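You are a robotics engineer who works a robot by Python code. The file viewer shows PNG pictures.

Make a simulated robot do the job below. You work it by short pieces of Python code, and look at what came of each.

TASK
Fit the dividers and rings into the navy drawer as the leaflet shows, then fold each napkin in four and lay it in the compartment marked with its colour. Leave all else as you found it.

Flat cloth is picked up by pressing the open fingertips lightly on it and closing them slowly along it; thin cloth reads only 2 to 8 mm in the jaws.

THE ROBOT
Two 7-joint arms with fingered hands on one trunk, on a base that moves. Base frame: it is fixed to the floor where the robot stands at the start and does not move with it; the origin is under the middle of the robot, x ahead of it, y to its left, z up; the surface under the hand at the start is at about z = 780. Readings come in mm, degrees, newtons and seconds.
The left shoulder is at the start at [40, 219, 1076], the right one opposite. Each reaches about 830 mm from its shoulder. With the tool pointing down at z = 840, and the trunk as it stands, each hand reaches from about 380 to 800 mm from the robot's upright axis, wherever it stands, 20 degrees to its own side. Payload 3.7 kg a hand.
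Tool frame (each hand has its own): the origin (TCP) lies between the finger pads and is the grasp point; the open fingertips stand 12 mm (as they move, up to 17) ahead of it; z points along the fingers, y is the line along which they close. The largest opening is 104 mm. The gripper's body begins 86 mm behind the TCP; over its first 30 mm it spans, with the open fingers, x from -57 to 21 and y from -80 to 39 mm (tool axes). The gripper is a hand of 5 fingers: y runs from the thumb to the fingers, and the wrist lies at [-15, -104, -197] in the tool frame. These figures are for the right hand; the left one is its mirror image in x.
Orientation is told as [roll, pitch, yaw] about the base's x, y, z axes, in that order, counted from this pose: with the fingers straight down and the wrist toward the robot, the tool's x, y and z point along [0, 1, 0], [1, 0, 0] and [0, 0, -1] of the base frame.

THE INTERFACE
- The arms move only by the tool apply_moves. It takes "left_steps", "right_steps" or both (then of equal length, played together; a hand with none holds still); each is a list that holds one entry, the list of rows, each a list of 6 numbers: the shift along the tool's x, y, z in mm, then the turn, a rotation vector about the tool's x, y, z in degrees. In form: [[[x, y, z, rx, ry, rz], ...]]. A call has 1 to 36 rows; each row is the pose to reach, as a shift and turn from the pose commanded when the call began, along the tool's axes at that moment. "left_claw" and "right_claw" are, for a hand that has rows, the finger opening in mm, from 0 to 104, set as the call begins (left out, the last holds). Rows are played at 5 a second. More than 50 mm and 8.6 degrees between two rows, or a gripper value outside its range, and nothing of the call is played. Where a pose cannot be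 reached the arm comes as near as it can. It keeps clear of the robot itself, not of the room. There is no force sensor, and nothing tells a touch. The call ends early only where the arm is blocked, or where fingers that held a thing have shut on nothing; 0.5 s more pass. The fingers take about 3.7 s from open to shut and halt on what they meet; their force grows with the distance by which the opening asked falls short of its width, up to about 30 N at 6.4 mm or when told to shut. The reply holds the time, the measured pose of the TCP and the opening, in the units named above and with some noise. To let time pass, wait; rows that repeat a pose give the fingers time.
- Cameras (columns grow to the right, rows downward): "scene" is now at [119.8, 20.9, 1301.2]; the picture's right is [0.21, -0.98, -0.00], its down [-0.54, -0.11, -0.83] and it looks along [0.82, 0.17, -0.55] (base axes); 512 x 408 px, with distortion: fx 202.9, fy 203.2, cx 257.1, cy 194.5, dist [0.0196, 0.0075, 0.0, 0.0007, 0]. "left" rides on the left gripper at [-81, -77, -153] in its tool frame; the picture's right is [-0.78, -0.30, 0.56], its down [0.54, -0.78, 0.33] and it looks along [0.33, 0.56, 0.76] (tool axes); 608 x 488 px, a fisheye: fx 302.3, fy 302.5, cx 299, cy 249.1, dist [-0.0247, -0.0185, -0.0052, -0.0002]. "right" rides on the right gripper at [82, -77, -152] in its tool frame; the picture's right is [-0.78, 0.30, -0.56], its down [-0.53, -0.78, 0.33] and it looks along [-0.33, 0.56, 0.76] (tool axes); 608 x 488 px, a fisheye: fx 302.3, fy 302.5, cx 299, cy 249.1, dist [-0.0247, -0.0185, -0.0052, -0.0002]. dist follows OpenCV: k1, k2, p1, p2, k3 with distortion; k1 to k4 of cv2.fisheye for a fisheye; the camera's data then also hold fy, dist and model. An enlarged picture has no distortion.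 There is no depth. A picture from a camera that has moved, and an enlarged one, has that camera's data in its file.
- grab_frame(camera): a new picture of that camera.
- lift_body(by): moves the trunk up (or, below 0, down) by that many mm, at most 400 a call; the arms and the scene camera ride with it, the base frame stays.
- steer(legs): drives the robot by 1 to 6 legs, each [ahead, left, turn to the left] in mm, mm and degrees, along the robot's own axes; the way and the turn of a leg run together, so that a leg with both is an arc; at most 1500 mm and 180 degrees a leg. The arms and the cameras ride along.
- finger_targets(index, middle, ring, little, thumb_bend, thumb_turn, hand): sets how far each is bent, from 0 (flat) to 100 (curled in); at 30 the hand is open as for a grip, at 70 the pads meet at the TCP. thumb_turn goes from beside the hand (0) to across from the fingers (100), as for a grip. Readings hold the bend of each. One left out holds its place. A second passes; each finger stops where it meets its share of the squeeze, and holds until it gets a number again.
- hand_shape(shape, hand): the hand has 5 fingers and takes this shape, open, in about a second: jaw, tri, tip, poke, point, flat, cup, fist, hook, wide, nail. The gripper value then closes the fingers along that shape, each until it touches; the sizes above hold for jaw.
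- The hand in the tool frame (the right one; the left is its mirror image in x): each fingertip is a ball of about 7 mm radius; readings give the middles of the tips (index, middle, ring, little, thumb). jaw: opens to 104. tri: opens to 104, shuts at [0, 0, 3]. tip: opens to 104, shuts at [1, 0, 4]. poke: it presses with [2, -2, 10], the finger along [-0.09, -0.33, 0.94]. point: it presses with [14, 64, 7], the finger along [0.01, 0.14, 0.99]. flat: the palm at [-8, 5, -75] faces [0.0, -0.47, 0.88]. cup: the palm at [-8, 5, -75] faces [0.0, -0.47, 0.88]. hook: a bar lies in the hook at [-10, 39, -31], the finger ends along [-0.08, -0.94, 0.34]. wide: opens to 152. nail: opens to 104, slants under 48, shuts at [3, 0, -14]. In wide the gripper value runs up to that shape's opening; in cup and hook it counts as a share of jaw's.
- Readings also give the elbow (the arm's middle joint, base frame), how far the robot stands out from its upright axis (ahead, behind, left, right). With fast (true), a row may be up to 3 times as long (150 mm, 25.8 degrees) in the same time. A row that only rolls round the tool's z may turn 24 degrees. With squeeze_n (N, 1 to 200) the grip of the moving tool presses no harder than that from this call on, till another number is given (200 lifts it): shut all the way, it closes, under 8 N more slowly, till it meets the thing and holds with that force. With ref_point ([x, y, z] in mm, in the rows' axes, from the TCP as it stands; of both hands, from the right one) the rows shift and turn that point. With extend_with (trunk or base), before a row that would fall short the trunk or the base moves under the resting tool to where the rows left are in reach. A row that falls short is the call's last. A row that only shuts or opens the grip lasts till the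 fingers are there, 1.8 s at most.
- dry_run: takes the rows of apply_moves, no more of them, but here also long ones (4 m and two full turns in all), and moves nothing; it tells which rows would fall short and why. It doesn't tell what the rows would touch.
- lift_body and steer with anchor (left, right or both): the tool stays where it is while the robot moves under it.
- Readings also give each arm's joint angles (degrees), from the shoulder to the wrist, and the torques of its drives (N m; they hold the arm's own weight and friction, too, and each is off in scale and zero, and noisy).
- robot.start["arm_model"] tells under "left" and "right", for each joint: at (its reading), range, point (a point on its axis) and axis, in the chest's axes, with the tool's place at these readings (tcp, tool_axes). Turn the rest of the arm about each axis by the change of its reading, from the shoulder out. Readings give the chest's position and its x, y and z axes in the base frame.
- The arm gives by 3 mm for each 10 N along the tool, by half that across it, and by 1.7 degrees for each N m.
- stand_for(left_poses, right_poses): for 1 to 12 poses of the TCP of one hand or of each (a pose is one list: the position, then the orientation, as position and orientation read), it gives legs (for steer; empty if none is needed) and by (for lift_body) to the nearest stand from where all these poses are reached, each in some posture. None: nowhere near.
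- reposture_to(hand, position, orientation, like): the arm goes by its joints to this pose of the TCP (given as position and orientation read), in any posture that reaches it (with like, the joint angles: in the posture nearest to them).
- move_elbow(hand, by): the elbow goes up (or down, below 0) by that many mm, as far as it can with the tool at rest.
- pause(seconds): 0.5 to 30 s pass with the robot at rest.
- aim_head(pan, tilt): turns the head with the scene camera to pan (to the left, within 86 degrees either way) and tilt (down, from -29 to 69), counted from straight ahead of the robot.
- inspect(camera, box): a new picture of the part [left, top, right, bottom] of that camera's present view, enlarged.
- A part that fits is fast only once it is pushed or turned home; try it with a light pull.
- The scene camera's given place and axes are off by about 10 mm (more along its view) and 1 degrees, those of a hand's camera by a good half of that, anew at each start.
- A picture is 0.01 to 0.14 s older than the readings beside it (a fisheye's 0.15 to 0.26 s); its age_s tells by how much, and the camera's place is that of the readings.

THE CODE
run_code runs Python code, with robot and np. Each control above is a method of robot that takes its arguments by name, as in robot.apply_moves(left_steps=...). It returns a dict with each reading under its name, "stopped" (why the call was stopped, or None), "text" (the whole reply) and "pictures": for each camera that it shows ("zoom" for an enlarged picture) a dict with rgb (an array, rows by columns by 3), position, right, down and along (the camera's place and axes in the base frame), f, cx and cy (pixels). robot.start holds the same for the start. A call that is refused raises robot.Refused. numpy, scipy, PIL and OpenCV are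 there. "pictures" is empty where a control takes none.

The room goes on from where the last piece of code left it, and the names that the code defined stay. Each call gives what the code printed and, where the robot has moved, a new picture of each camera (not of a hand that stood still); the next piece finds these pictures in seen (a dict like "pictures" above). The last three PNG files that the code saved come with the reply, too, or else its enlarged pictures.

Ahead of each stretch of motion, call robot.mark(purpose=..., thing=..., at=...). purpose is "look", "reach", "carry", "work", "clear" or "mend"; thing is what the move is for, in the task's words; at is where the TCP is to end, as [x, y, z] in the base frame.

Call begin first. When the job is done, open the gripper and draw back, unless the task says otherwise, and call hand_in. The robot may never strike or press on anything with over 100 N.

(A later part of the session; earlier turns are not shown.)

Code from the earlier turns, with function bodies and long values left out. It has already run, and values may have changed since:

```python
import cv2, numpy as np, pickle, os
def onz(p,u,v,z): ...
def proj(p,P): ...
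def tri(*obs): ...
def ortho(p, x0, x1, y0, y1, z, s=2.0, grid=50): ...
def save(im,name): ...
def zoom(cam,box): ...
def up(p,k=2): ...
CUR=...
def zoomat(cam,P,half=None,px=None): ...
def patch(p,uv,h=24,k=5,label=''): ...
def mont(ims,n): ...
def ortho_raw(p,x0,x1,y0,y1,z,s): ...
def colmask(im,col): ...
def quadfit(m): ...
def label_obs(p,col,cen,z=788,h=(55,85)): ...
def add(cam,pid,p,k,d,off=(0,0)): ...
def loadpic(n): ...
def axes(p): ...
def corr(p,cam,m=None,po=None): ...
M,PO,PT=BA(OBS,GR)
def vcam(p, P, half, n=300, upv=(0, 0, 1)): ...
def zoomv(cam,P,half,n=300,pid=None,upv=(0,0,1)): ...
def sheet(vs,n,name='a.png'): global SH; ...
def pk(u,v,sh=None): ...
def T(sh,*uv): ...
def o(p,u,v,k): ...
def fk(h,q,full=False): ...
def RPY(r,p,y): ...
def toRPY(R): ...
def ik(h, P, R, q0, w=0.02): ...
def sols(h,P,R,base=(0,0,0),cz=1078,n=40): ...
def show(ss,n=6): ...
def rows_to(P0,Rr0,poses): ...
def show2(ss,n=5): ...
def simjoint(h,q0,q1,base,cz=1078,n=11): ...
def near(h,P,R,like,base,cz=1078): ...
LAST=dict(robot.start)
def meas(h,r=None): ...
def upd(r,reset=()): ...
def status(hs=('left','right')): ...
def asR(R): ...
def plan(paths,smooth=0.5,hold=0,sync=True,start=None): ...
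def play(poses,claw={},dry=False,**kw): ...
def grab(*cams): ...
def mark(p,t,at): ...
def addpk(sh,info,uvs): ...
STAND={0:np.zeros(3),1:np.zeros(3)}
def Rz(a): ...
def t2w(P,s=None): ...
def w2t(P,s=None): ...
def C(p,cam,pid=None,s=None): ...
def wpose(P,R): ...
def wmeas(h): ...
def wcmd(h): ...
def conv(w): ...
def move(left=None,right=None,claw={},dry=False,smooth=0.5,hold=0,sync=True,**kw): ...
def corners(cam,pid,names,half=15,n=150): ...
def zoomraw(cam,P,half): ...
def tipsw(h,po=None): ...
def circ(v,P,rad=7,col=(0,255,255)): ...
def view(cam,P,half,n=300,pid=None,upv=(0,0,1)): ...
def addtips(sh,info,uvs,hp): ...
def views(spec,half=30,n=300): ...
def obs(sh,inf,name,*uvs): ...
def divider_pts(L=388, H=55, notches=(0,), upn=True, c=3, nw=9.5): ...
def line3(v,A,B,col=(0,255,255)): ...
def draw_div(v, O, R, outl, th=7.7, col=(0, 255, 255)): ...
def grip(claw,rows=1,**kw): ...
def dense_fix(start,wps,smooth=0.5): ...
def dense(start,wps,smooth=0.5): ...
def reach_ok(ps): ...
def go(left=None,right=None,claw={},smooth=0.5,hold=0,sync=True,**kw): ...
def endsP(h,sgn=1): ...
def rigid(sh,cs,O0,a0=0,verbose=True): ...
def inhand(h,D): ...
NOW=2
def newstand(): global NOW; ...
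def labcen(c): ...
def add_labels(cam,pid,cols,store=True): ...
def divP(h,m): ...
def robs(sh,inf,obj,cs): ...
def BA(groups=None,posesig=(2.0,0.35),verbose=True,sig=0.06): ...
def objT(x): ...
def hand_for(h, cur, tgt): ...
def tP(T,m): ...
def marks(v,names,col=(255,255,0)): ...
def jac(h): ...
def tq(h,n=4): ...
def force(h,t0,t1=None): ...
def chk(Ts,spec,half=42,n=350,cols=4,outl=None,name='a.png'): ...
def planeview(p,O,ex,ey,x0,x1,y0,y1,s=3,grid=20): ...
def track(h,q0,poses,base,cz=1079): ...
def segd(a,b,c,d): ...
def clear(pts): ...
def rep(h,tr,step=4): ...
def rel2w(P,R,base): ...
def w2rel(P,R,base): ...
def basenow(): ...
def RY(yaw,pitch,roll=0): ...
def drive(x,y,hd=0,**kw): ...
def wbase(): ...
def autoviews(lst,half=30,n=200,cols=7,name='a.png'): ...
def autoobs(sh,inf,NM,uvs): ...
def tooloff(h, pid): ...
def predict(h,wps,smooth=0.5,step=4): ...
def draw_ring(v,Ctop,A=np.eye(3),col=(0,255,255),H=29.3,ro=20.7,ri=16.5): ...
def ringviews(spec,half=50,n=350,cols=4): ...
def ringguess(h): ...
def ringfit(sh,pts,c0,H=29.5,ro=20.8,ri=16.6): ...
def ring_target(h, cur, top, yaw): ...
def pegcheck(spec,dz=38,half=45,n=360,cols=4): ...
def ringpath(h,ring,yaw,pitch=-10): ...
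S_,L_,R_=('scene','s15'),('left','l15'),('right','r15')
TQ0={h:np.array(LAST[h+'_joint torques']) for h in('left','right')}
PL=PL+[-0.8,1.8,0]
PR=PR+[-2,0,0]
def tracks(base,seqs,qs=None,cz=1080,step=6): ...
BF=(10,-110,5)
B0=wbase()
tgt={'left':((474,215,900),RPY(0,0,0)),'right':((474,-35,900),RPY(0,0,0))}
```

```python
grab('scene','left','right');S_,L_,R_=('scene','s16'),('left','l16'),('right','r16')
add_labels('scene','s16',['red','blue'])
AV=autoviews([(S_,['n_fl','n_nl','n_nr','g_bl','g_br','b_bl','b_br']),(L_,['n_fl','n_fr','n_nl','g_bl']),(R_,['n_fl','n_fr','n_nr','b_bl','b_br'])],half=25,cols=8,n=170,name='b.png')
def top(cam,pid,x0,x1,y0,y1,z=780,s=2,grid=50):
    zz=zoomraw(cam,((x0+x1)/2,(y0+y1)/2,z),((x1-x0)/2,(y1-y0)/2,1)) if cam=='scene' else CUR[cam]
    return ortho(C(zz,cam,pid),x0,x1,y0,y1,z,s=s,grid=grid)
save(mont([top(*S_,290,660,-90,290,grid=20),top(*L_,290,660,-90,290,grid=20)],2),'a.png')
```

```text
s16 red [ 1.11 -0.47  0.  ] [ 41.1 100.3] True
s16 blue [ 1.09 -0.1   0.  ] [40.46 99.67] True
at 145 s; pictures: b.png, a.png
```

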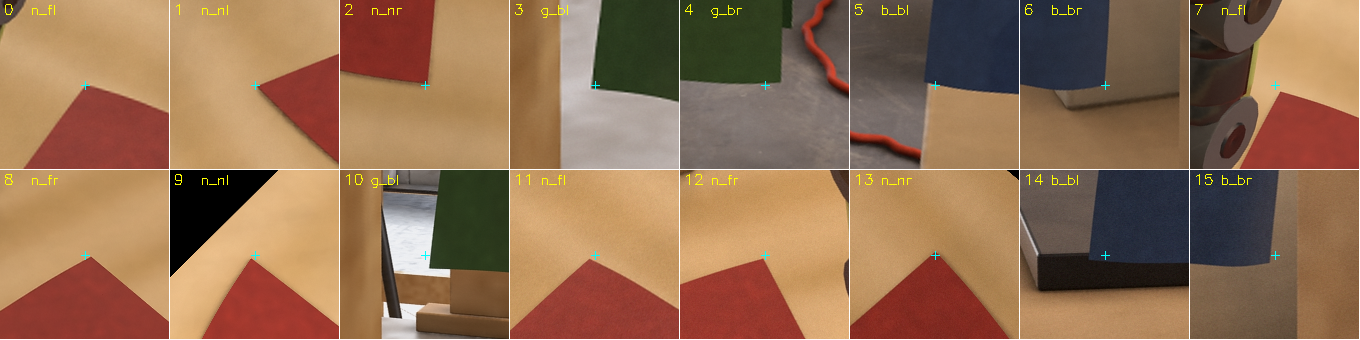

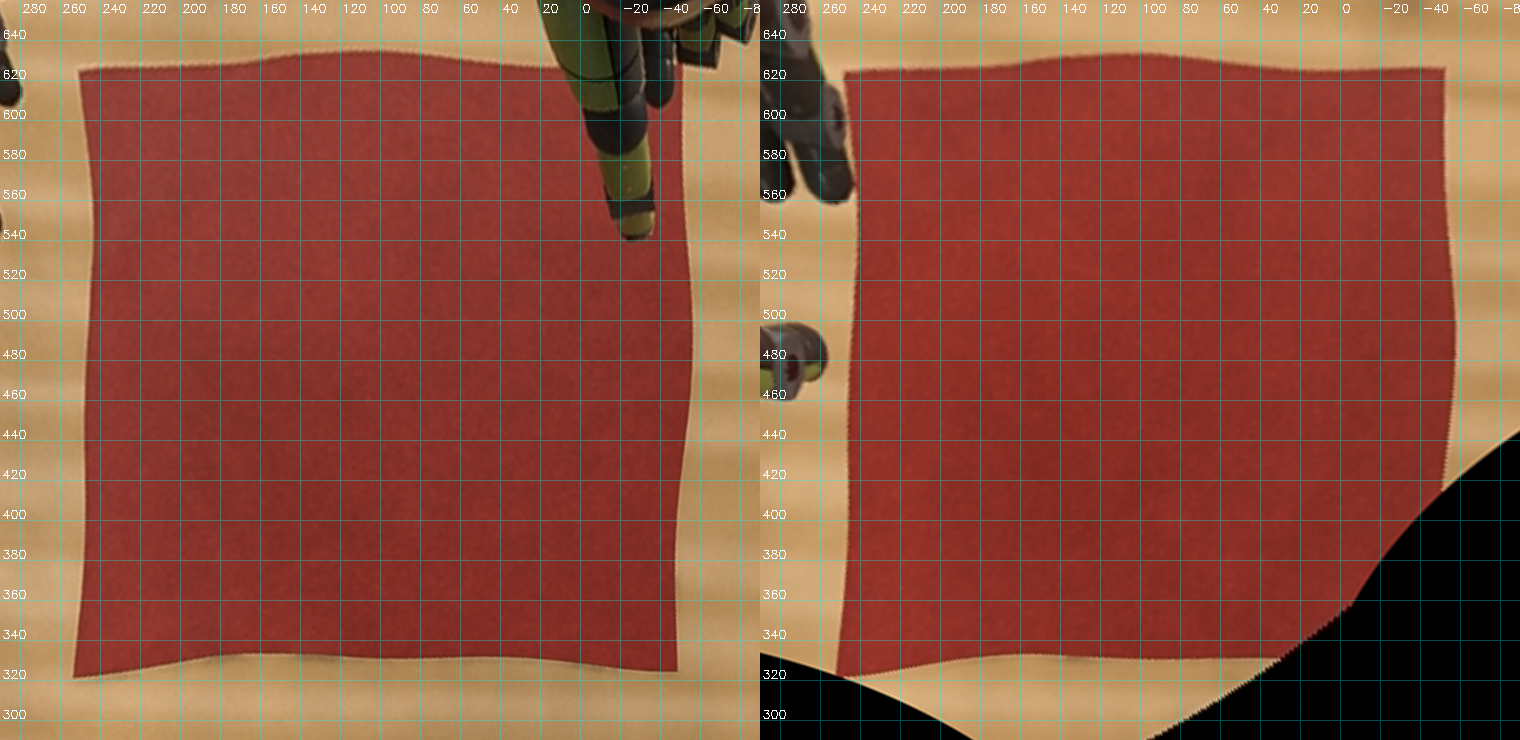

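```python
autoobs(*AV,[(87,85),(258,87),(429,83),(1281,92),(91,257),(251,259),(590,259),(763,259),(936,254)])
BA(verbose=False);OFF={'left':tooloff('left','l16'),'right':tooloff('right','r16')};print(STAND[NOW],OFF)
ZT=789.5
NL=np.array([474.7,227.5,ZT])-OFF['left'];NR=np.array([474.8,-35.5,ZT])-OFF['right']
mark('reach','red napkin',NL)
go(left=[(NL+[0,0,25],(0,0,0),35),(NL+[0,0,6],None,12),(NL,None,4)],right=[(NR+[0,0,25],(0,0,0),35),(NR+[0,0,6],None,12),(NR,None,4)]);status()
def handviews(half=45,n=360,cols=4,cams=None):
    grab('scene','left','right')
    spec=cams or [(*L_,wmeas('left')[0]),(*S_,wmeas('left')[0]),(*R_,wmeas('right')[0]),(*S_,wmeas('right')[0])]
    vs,inf=views(spec,half=half,n=n)
    for v in vs: v['rgb']=np.clip(255*(v['rgb']/255.)**0.8,0,255).astype(np.uint8)
    return sheet(vs,cols),inf
SHg,INF=handviews();print(LAST['left_fingertips'],LAST['right_fingertips'])
```

```text
[1.06 0.07 0.03] {'left': array([0.22, 0.97, 1.01]), 'right': array([ 0.83, -0.89,  0.6 ])}
t 147.5 base [8.1, -112.2, 4.9] chest [10.1, -108.8, 1082.3]
left [474.2, 226.6, 790.0] [-0.1, -0.2, -0.1] open 35.5 q [100.4, 65.7, -121.5, 112.2, 50.5, -43.9, 61.7] elbow [152.9, 404.8, 1096.8] cmd [473.69 226.48 788.49]
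right [473.4, -34.4, 792.4] [0.3, 0.0, 0.1] open 35.6 q [86.2, 10.5, -103.2, 101.7, 46.4, -83.7, 103.5] elbow [385.2, -336.8, 1055.0] cmd [473.05 -34.66 788.9 ]
[[-8.3, 24.7, 4.2], [8.9, 25.5, 3.6], [25.6, -6.4, -56.0], [36.5, -7.6, -62.3], [0.3, -25.8, 2.9]] [[8.4, 24.2, 4.0], [-8.7, 25.3, 4.8], [-25.1, -7.6, -54.6], [-35.4, -8.3, -61.7], [0.0, -26.0, 3.0]]
at 147 s; pictures: scene, right, left, a.png
```

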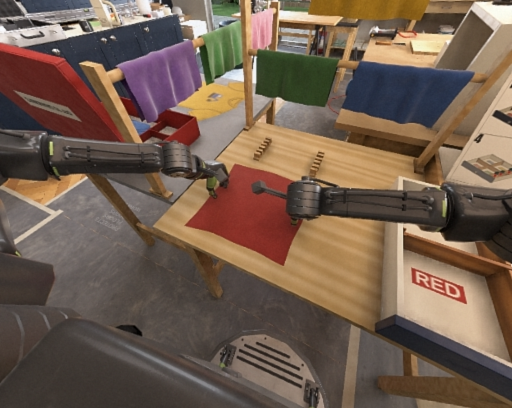

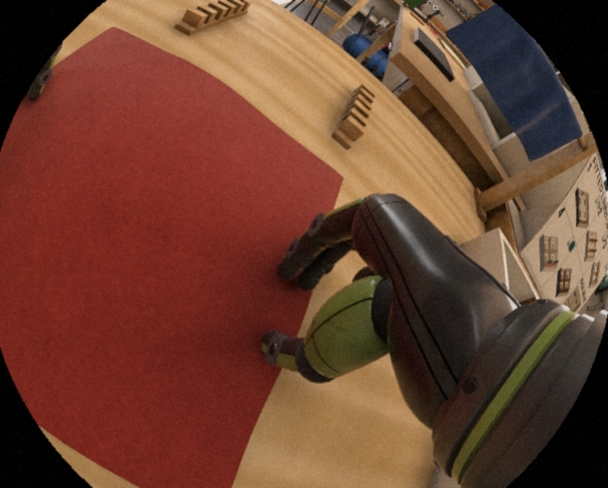

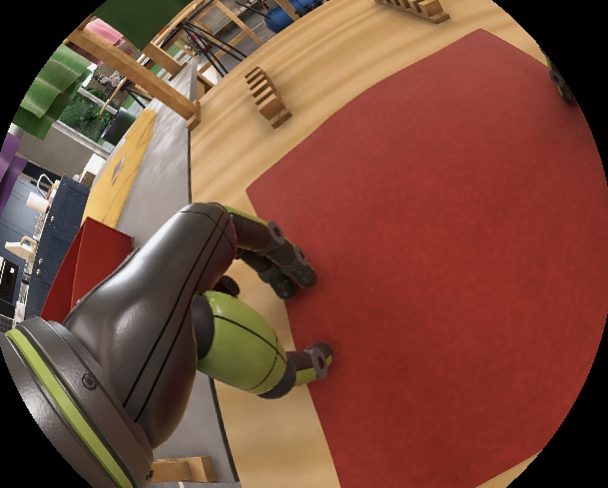

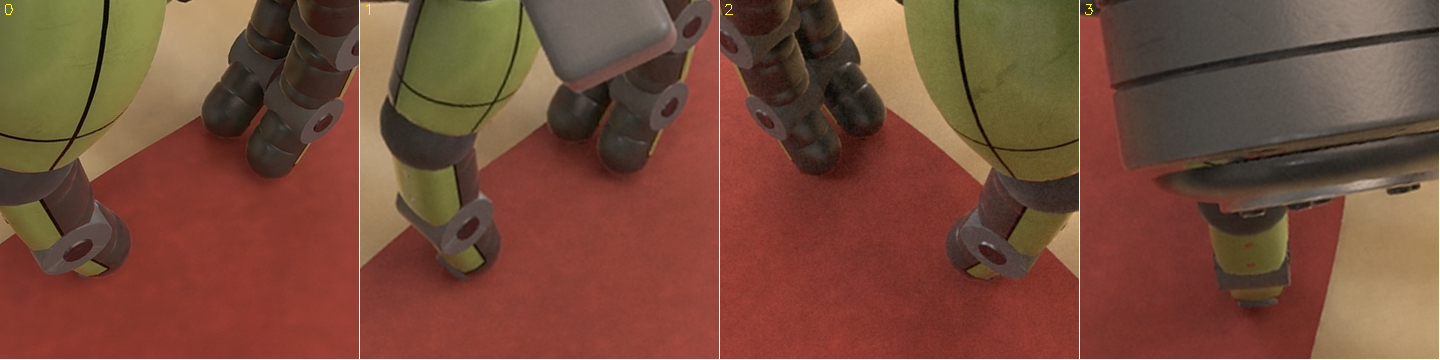

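```python
go(left=[(NL+[0,0,-1.5],None,2)],right=[(NR+[0,0,0.5],None,2)],claw={'left':0,'right':0},hold=8,smooth=0,squeeze_n=14);status()
SHg,INF=handviews();print(LAST['left_fingertips'],LAST['right_fingertips'])
```

```text
t 149.8 base [8.1, -112.2, 4.9] chest [9.7, -109.1, 1082.3]
left [473.3, 225.1, 790.2] [-0.2, -0.1, -0.2] open 0.0 q [100.3, 65.7, -121.5, 112.3, 50.6, -43.9, 61.8] elbow [153.1, 405.2, 1096.0] cmd [473.69 226.48 786.99]
right [472.2, -34.1, 792.7] [0.3, 0.1, 0.2] open 0.0 q [86.2, 10.4, -103.2, 101.7, 46.5, -83.7, 103.5] elbow [385.0, -336.1, 1055.0] cmd [473.05 -34.66 789.4 ]
[[-9.0, -2.1, 3.6], [9.5, -0.9, 4.0], [24.9, -7.0, -58.3], [36.1, -7.5, -64.2], [-0.1, -3.0, 4.1]] [[8.6, 1.3, 3.9], [-7.9, 2.7, 4.8], [-25.8, -6.8, -57.4], [-35.8, -8.3, -64.8], [0.1, -9.7, 2.9]]
at 150 s; pictures: scene, right, left, a.png
```

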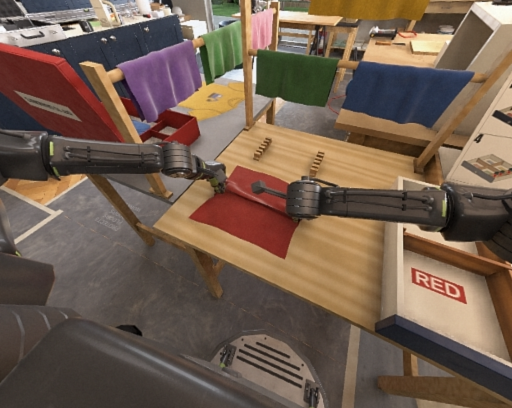

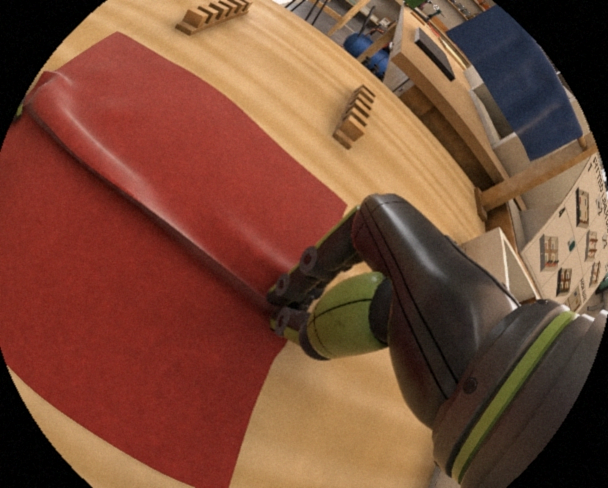

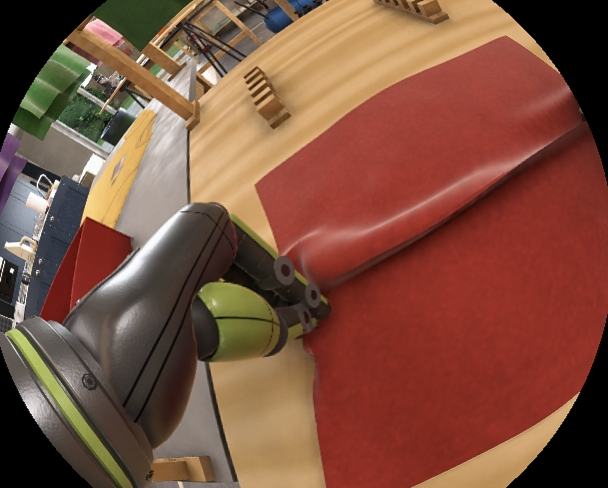

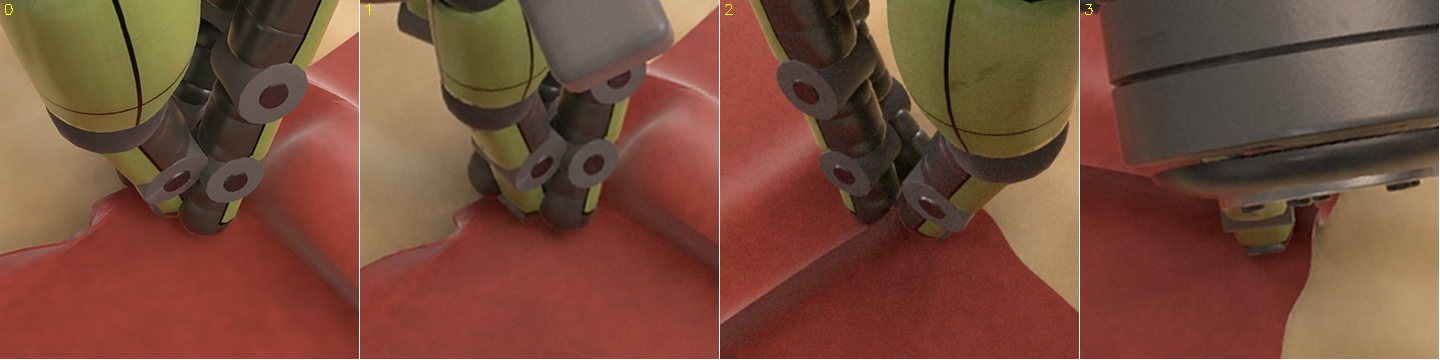

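```python
PLw=wmeas('left')[0];PRw=wmeas('right')[0]
SHg,INF=handviews(half=70,n=480,cols=3,cams=[(*L_,PLw+[20,0,0]),(*S_,PLw+[20,0,0]),(*R_,PLw+[20,0,0]),(*R_,PRw),(*L_,PRw),(*S_,(480,100,790))])
save(top(*S_,290,660,-90,290,grid=20),'b.png')
```

```text
at 150 s; pictures: a.png, b.png
```

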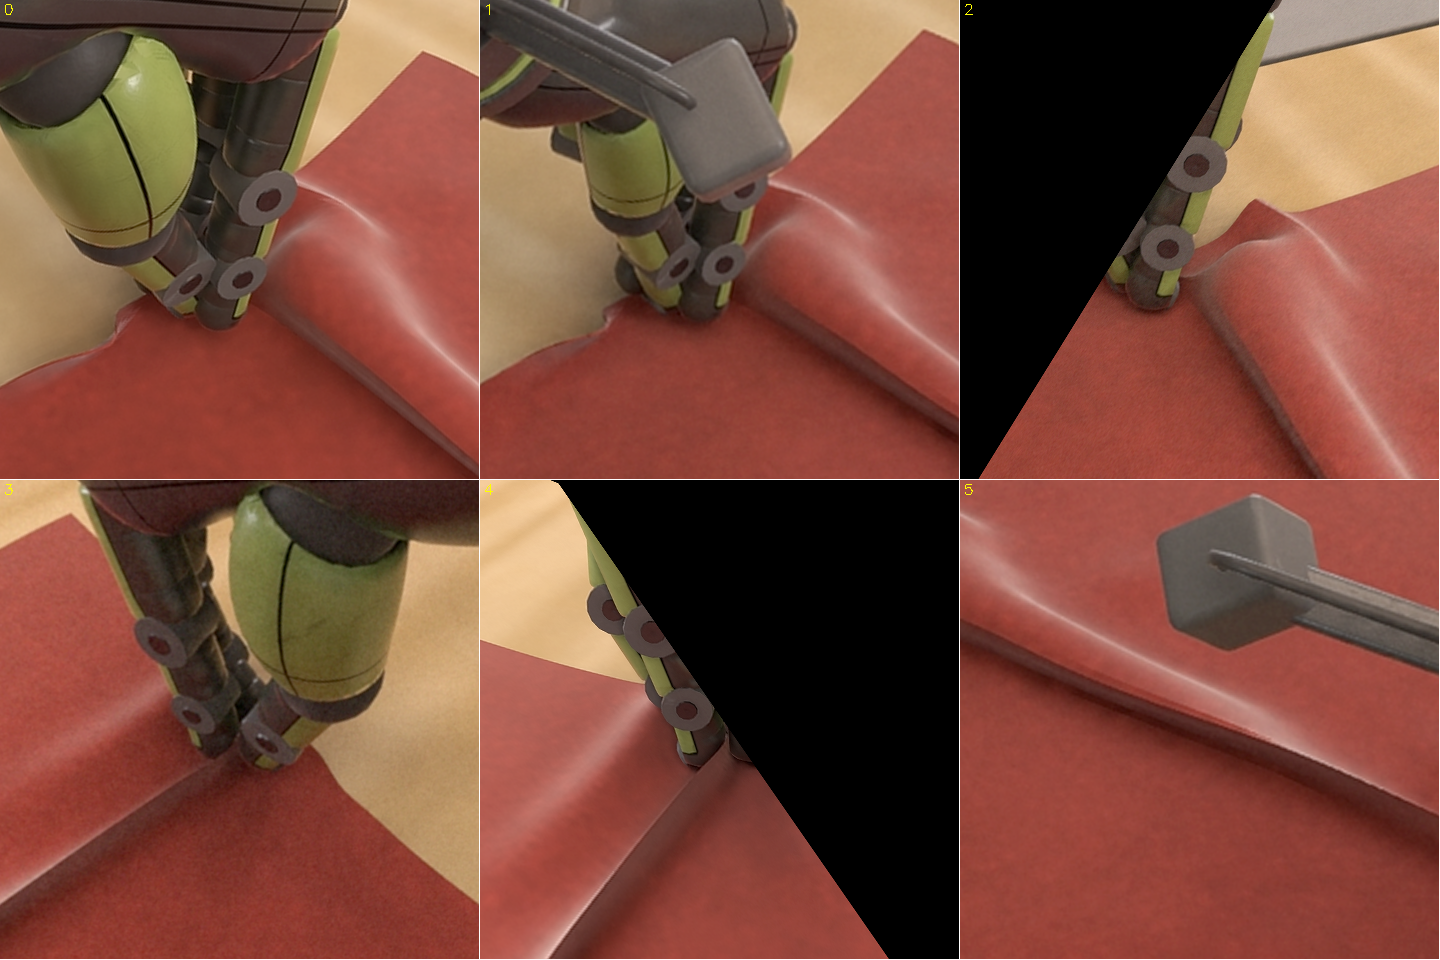

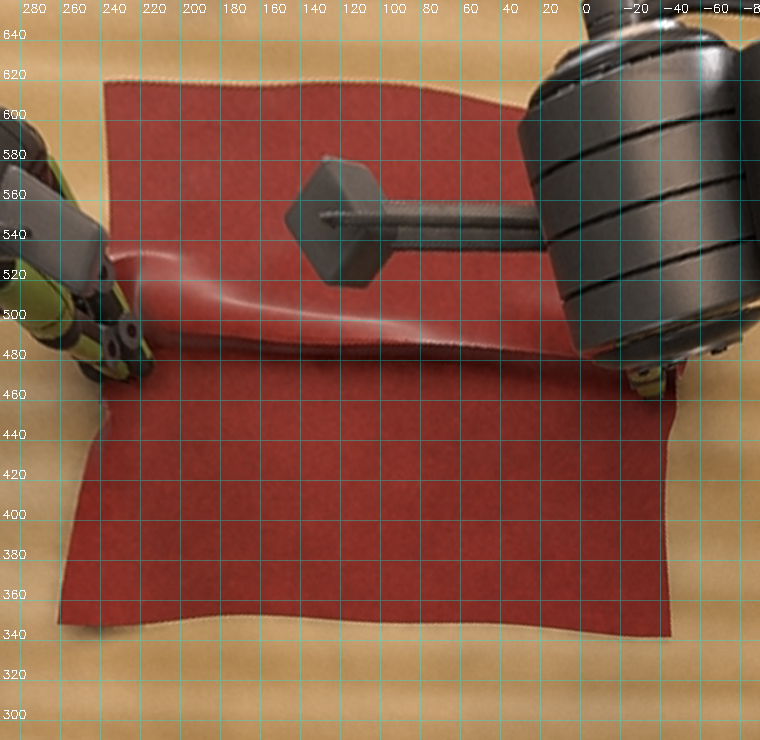

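```python
mark('mend','red napkin',(483,219,822))
go(left=[((478,222,822),None,14)],right=[(NR+[0,0,30],None,14)]);status()
PLw=wmeas('left')[0];PRw=wmeas('right')[0]
SHg,INF=handviews(half=70,n=480,cols=3,cams=[(*L_,PLw+[10,0,-15]),(*R_,PRw+[0,0,-15]),(*S_,PRw+[0,0,-15])])
save(top(*S_,290,660,-90,290,grid=20),'b.png');print(LAST['left_fingertips'],LAST['right_fingertips'])
```

```text
t 151.9 base [8.1, -112.2, 4.9] chest [10.5, -108.6, 1082.1]
left [477.7, 221.5, 822.2] [-0.2, 0.0, -0.1] open 0.0 q [104.1, 66.1, -119.4, 113.5, 56.3, -47.8, 58.1] elbow [148.8, 406.0, 1106.0] cmd [477.2  221.94 822.  ]
right [472.9, -35.2, 819.2] [0.1, 0.2, 0.2] open 0.0 q [88.5, 11.1, -100.6, 103.1, 49.4, -86.0, 102.0] elbow [385.0, -340.0, 1068.0] cmd [473.05 -34.66 818.9 ]
[[-10.0, 0.9, 3.6], [10.8, -3.8, 1.4], [24.1, -4.6, -66.3], [37.1, -4.9, -69.7], [0.8, 0.5, 2.9]] [[8.3, 1.3, 4.1], [-7.9, 2.7, 4.8], [-24.9, -4.3, -65.8], [-37.1, -6.0, -69.8], [-0.6, -9.3, 3.5]]
at 152 s; pictures: scene, right, left, a.png, b.png
```

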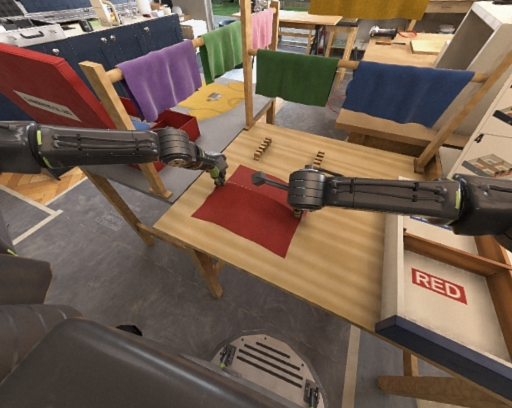

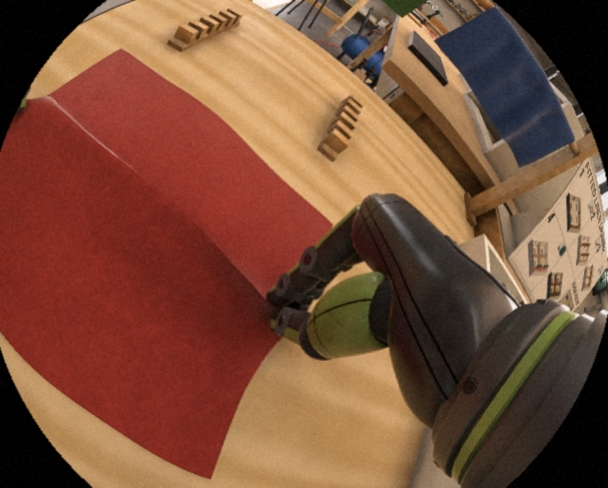

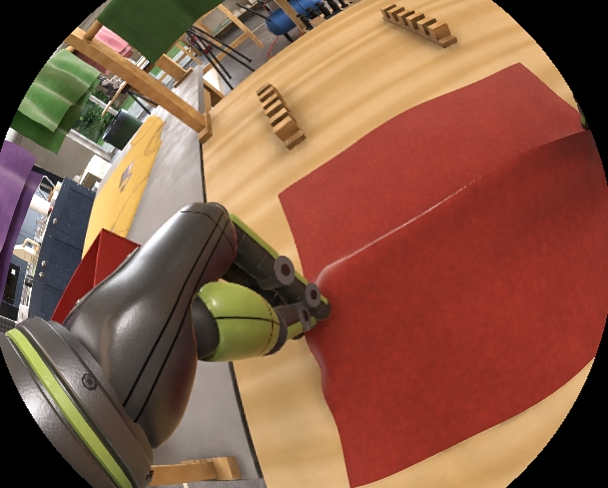

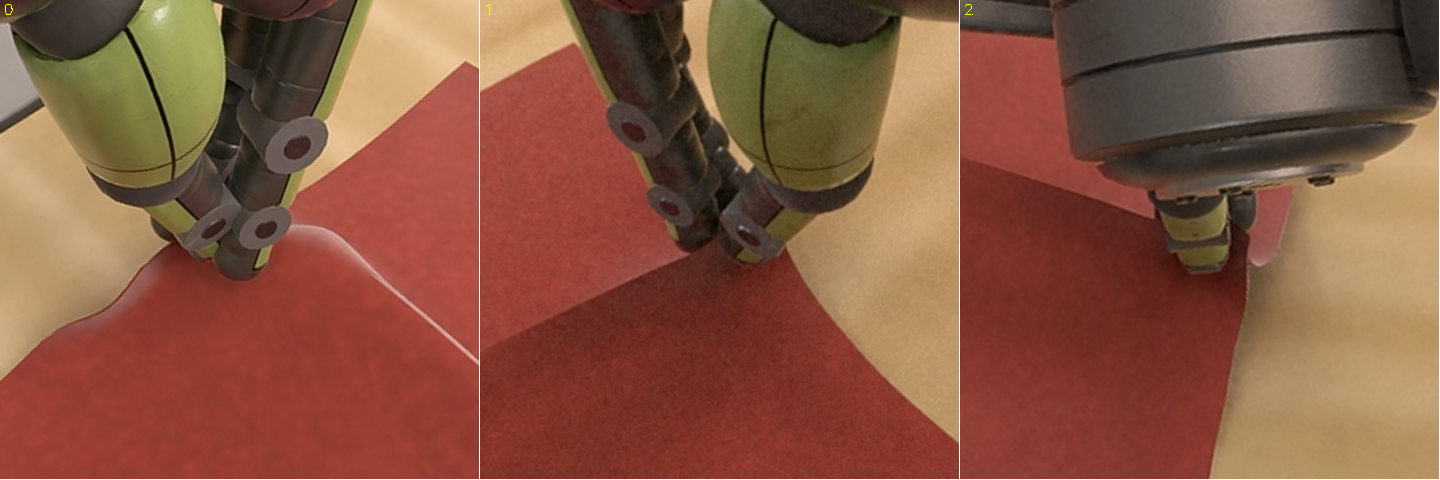

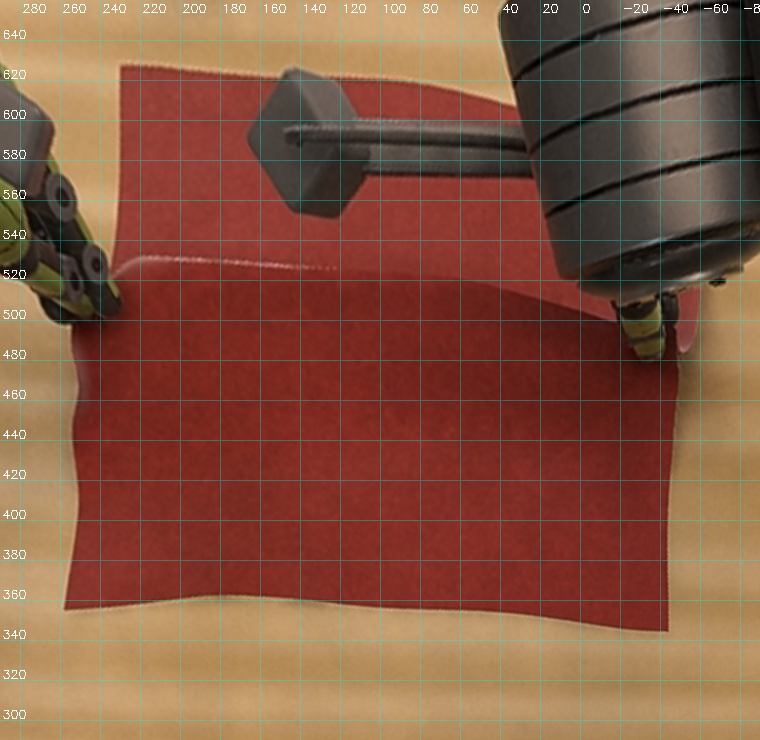

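```python
mark('mend','red napkin',(490,218,835))
go(left=[(None,None,-3),((490,218,835),None,6)],claw={'left':60},smooth=0.3,hold=3);status(['left'])
grab('scene','left','right')
save(mont([top(*S_,290,660,-90,290,grid=20),top(*L_,290,660,-90,290,grid=20)],2),'b.png')
SHg,INF=handviews(half=90,n=480,cols=3,cams=[(*L_,(490,220,795)),(*R_,(490,220,795)),(*S_,(490,220,795))])
```

```text
t 154.9 base [8.1, -112.2, 4.9] chest [10.5, -108.7, 1082.1]
left [489.6, 217.7, 834.6] [-0.1, 0.0, -0.1] open 61.0 q [105.0, 64.2, -118.3, 111.6, 59.2, -48.7, 56.6] elbow [159.0, 401.9, 1111.0] cmd [489.2  217.94 835.  ]
at 155 s; pictures: scene, left, b.png, a.png
```

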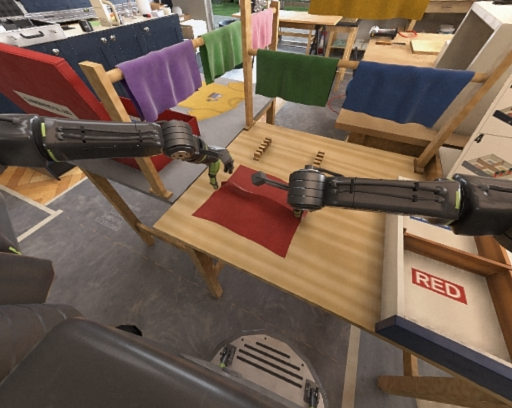

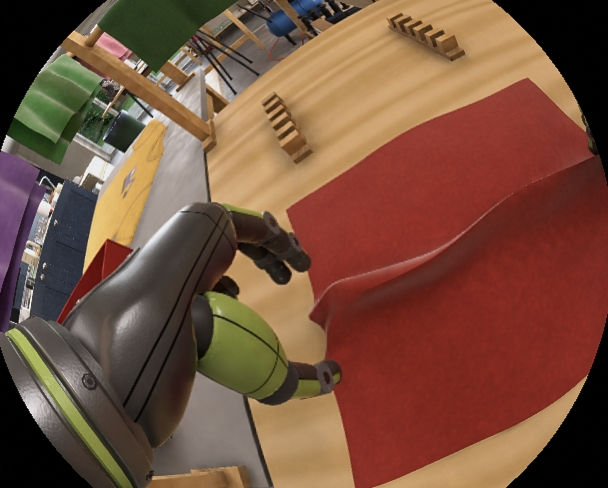

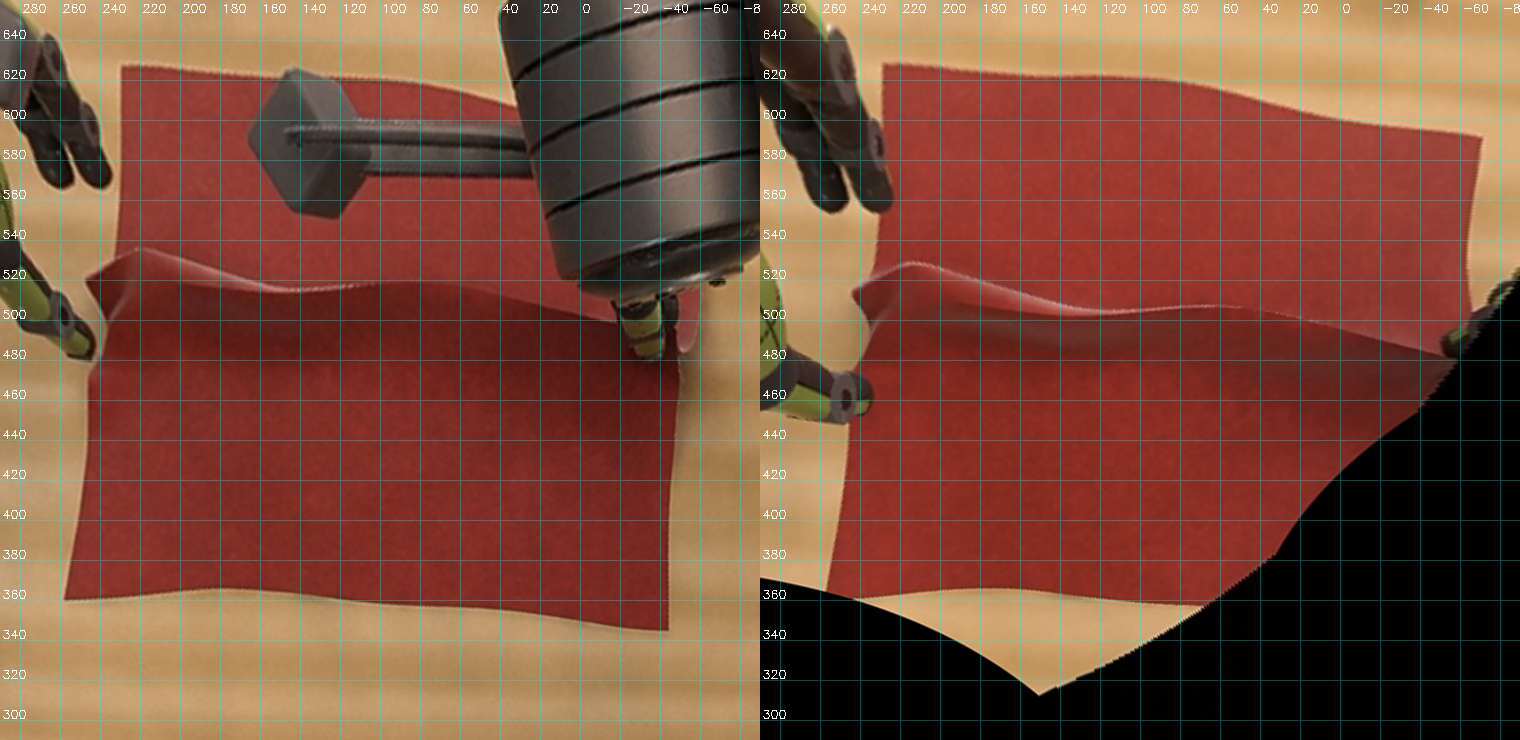

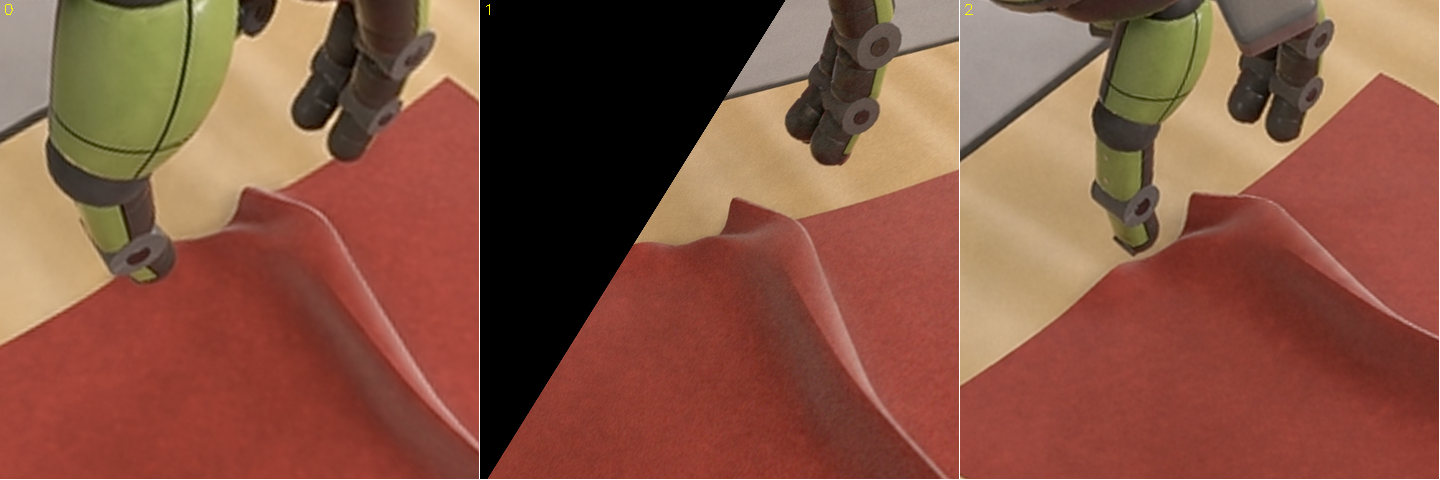

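```python
NL=np.array([494,209,786.5]);mark('mend','red napkin',NL)
go(left=[(NL+[0,0,35],(0,0.5,-4),20),(NL+[0,0,7],None,12),(NL,None,4)]);print(LAST['left_position'])
grip({'left':0},rows=3,squeeze_n=14);status(['left']);print(LAST['left_fingertips'])
grab('scene','left','right')
save(mont([top(*S_,290,660,-90,290,grid=20),top(*L_,290,660,-90,290,grid=20)],2),'b.png')
SHg,INF=handviews(half=60,n=480,cols=3,cams=[(*L_,(494,209,800)),(*R_,(494,209,800)),(*S_,(494,209,800))])
```

```text
[494.3, 208.6, 789.3]
t 160.4 base [8.1, -112.2, 4.9] chest [10.3, -109.1, 1080.4]
left [494.2, 208.2, 789.0] [0.0, 0.3, -4.0] open 0.0 q [100.3, 60.9, -121.2, 108.2, 54.7, -41.9, 57.6] elbow [176.0, 394.0, 1099.0] cmd [493.2  208.94 786.5 ]
[[-6.8, -0.7, 3.1], [8.4, -4.1, 2.4], [24.1, -6.3, -63.1], [35.8, -6.4, -68.9], [0.1, -16.1, 2.0]]
at 161 s; pictures: scene, left, b.png, a.png
```

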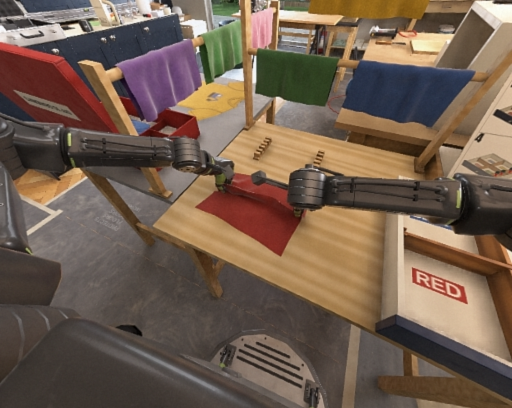

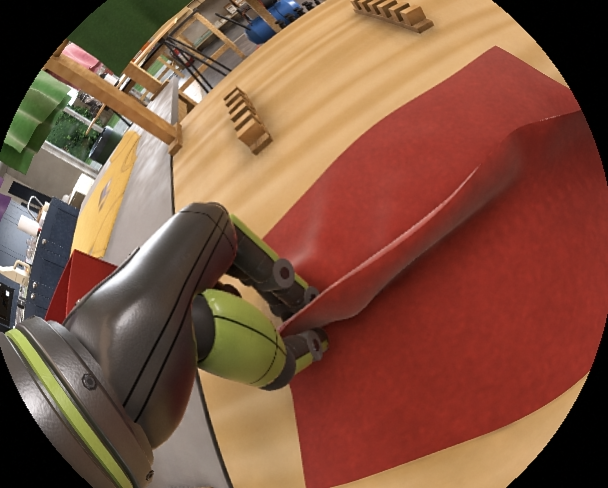

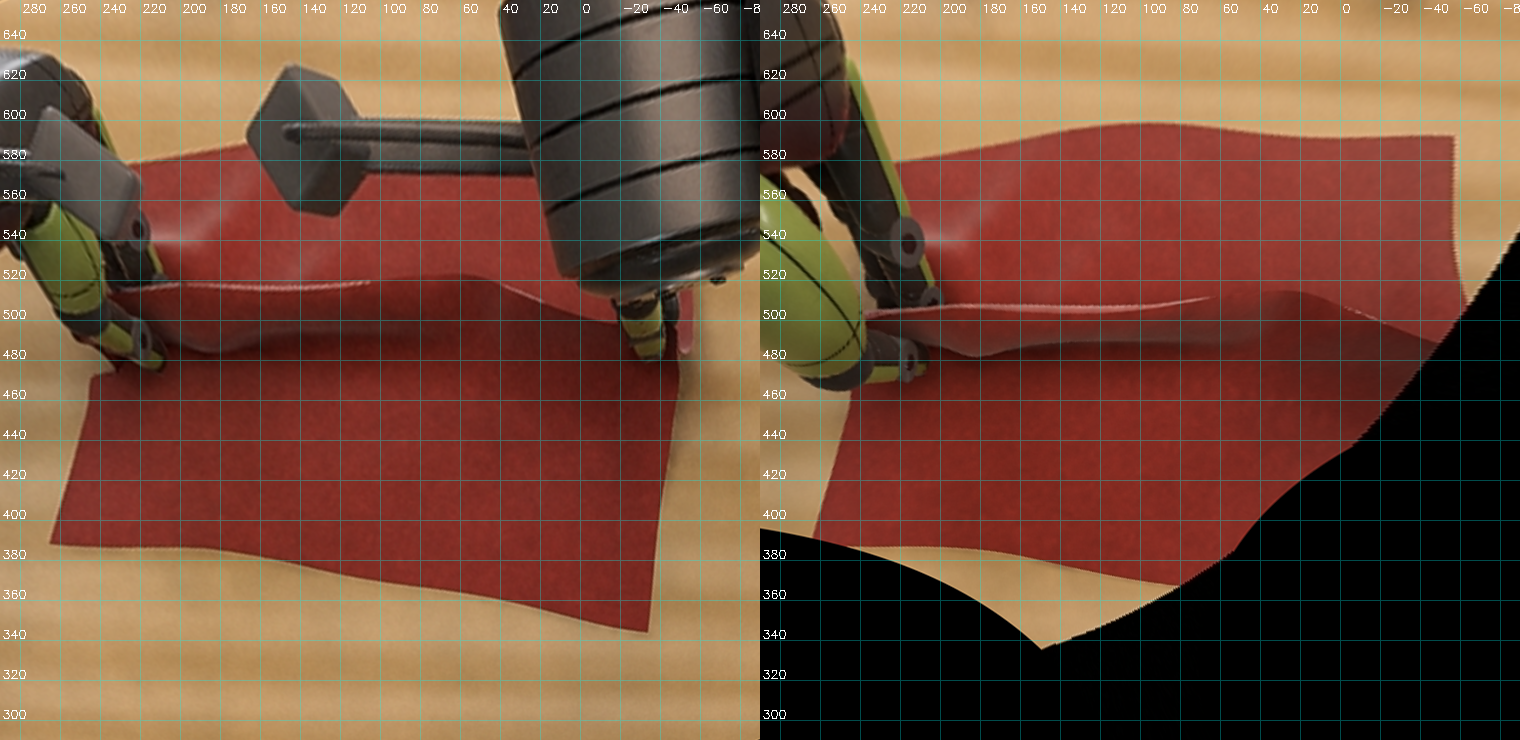

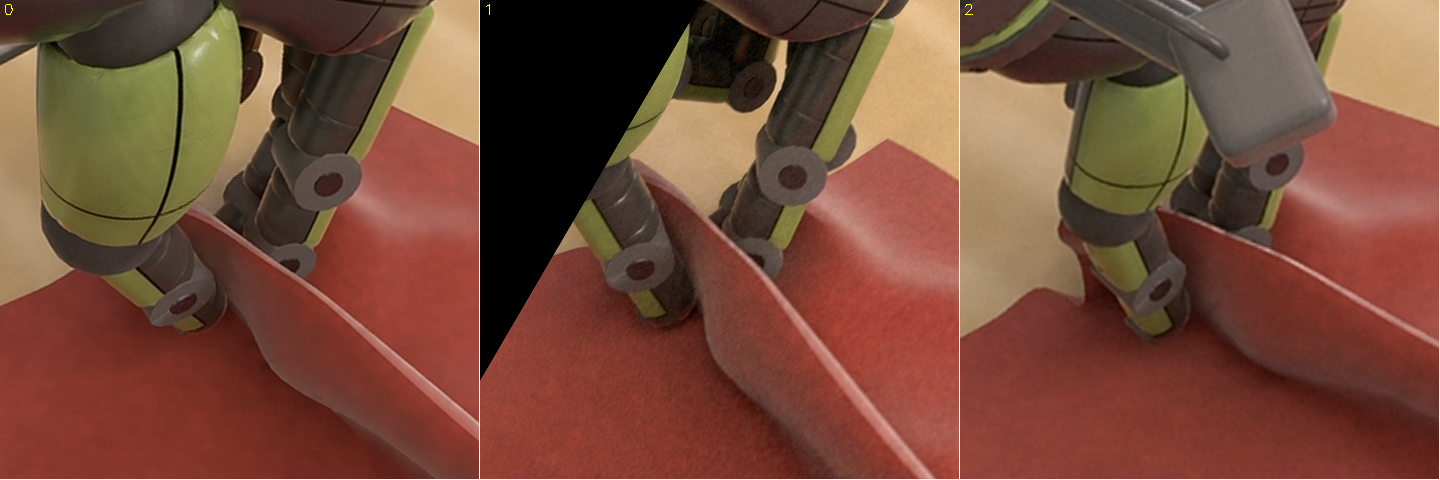

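```python
wl=[((500,208,850),(0,0,0),20),((540,190,915),None,25),((640,140,925),None,25)]
wr=[((488,-38,880),(0,0,0),20),((535,-57,945),None,25),((635,-107,955),None,25)]
predict('left',wl+[((530,140,800),RY(0,-30),25)]);predict('right',wr+[((495,-107,800),RY(0,-30),25)])
mark('work','red napkin',(640,140,925))
go(left=wl,right=wr,smooth=0.8);status()
grab('scene','left','right');print(LAST['left_fingertips'],LAST['right_fingertips'])
SHg,INF=handviews(half=200,n=500,cols=3,cams=[(*L_,(635,20,880)),(*S_,(635,20,880)),(*R_,(635,20,880))])
```

```text
left min clear 57 max err 0.0
   q [ 101.   61. -121.  108.   55.  -42.   57.] elbow [ 176.  395. 1100.] clear 59
   q [ 109.   60. -118.  109.   65.  -51.   55.] elbow [ 176.  391. 1128.] clear 62
   q [ 111.   47. -114.   94.   77.  -54.   49.] elbow [ 227.  352. 1155.] clear 57
   q [ 108.   38. -114.   85.   73.  -49.   52.] elbow [ 266.  315. 1150.] clear 65
   q [  95.   52. -116.  112.   18.  -50.   93.] elbow [ 221.  368. 1089.] clear 80
   q [  83.   55. -115.  118.   -7.  -57.  106.] elbow [ 202.  379. 1048.] clear 100
right min clear 370 max err 0.0
   q [  89.   11. -100.  103.   50.  -86.  102.] elbow [ 386. -338. 1070.] clear 370
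   q [ 96.  13. -94. 101.  58. -88.  94.] elbow [ 383. -350. 1110.] clear 376
   q [100.  16. -91.  90.  63. -84.  79.] elbow [ 378. -368. 1132.] clear 409
   q [ 98.  19. -92.  81.  61. -77.  71.] elbow [ 377. -384. 1122.] clear 447
   q [  92.   24. -102.  107.   35.  -82.   98.] elbow [ 374. -409. 1086.] clear 441
   q [  82.   20. -114.  118.    8.  -98.  115.] elbow [ 376. -388. 1028.] clear 449
   q [  82.   19. -115.  118.    7.  -98.  116.] elbow [ 375. -386. 1026.] clear 450
t 164.4 base [8.1, -112.2, 4.9] chest [11.3, -109.1, 1081.3]
left [639.5, 139.5, 924.7] [0.2, 0.1, -0.2] open 0.0 q [106.9, 34.3, -110.9, 75.9, 82.0, -53.3, 42.4] elbow [278.9, 297.0, 1152.1] cmd [639.16 139.86 925.  ]
right [634.7, -108.1, 954.8] [0.2, 0.0, 0.1] open 0.0 q [99.2, 17.5, -91.0, 75.4, 64.8, -77.1, 65.5] elbow [378.1, -375.1, 1127.8] cmd [ 634.04 -107.13  955.  ]
[[-8.3, -2.6, 2.3], [7.5, -2.9, 3.0], [24.7, -4.4, -65.2], [37.0, -6.4, -69.9], [0.1, -16.0, 3.3]] [[8.3, 1.3, 4.1], [-7.9, 2.7, 4.8], [-24.9, -4.3, -65.8], [-37.1, -6.0, -69.8], [-0.6, -9.3, 3.5]]
at 165 s; pictures: scene, right, left, a.png
```

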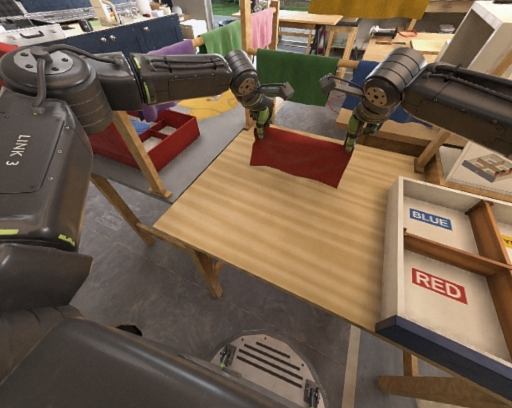

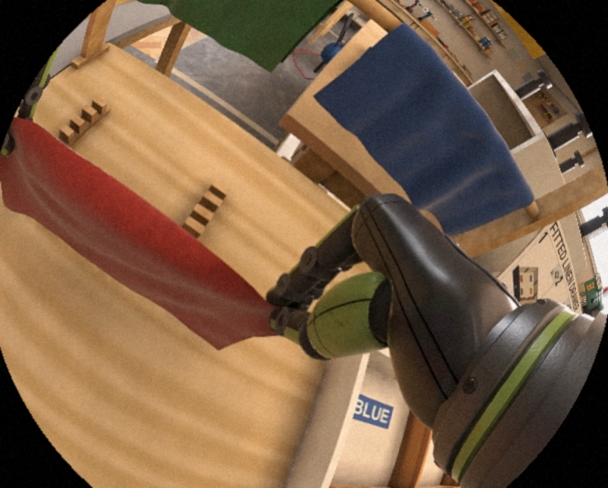

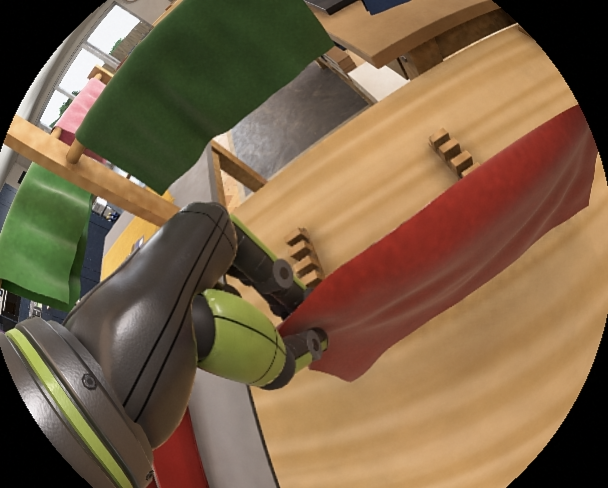

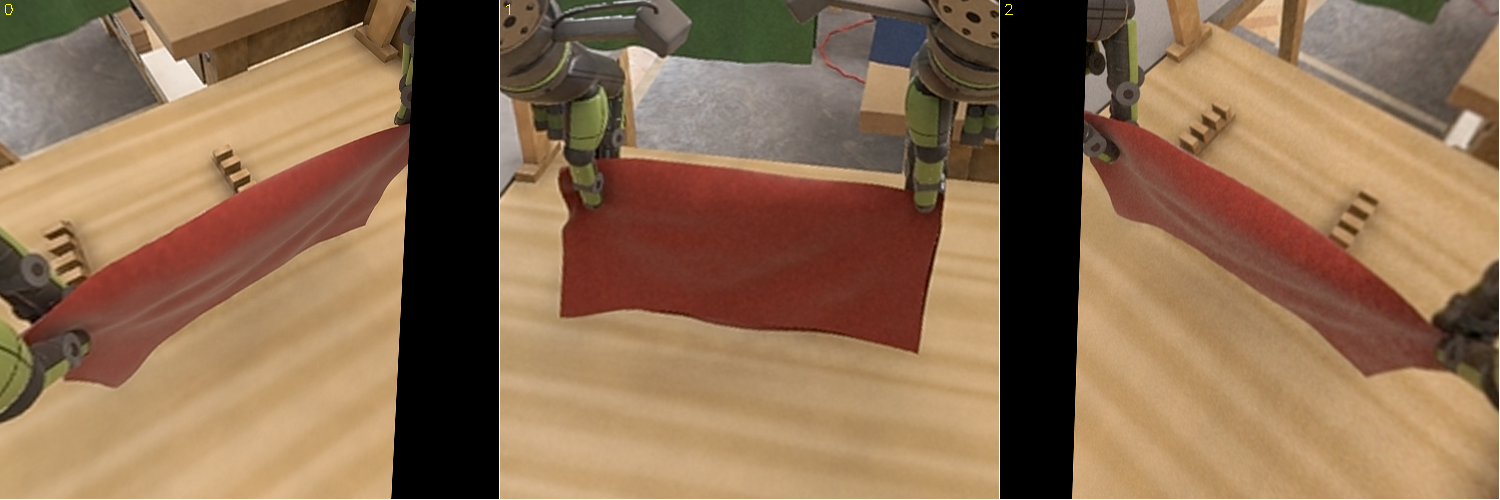

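```python
print(T(SHg,(561,317),(117,387),(1118,216)),T(SHg,(918,352),(365,225),(1366,377)))
z=zoomraw('scene',(632,20,880),(10,170,100))
save(planeview(C(z,*S_),(632,0,0),(0,-1,0),(0,0,-1),-200,170,-990,-770,s=3),'a.png')
```

```text
(array([607.15, 178.24, 807.79]), [0.7, 0.5, 1.1]) (array([ 617.84, -121.33,  807.15]), [0.4, 0.9, 1.0])
at 165 s; pictures: a.png
```

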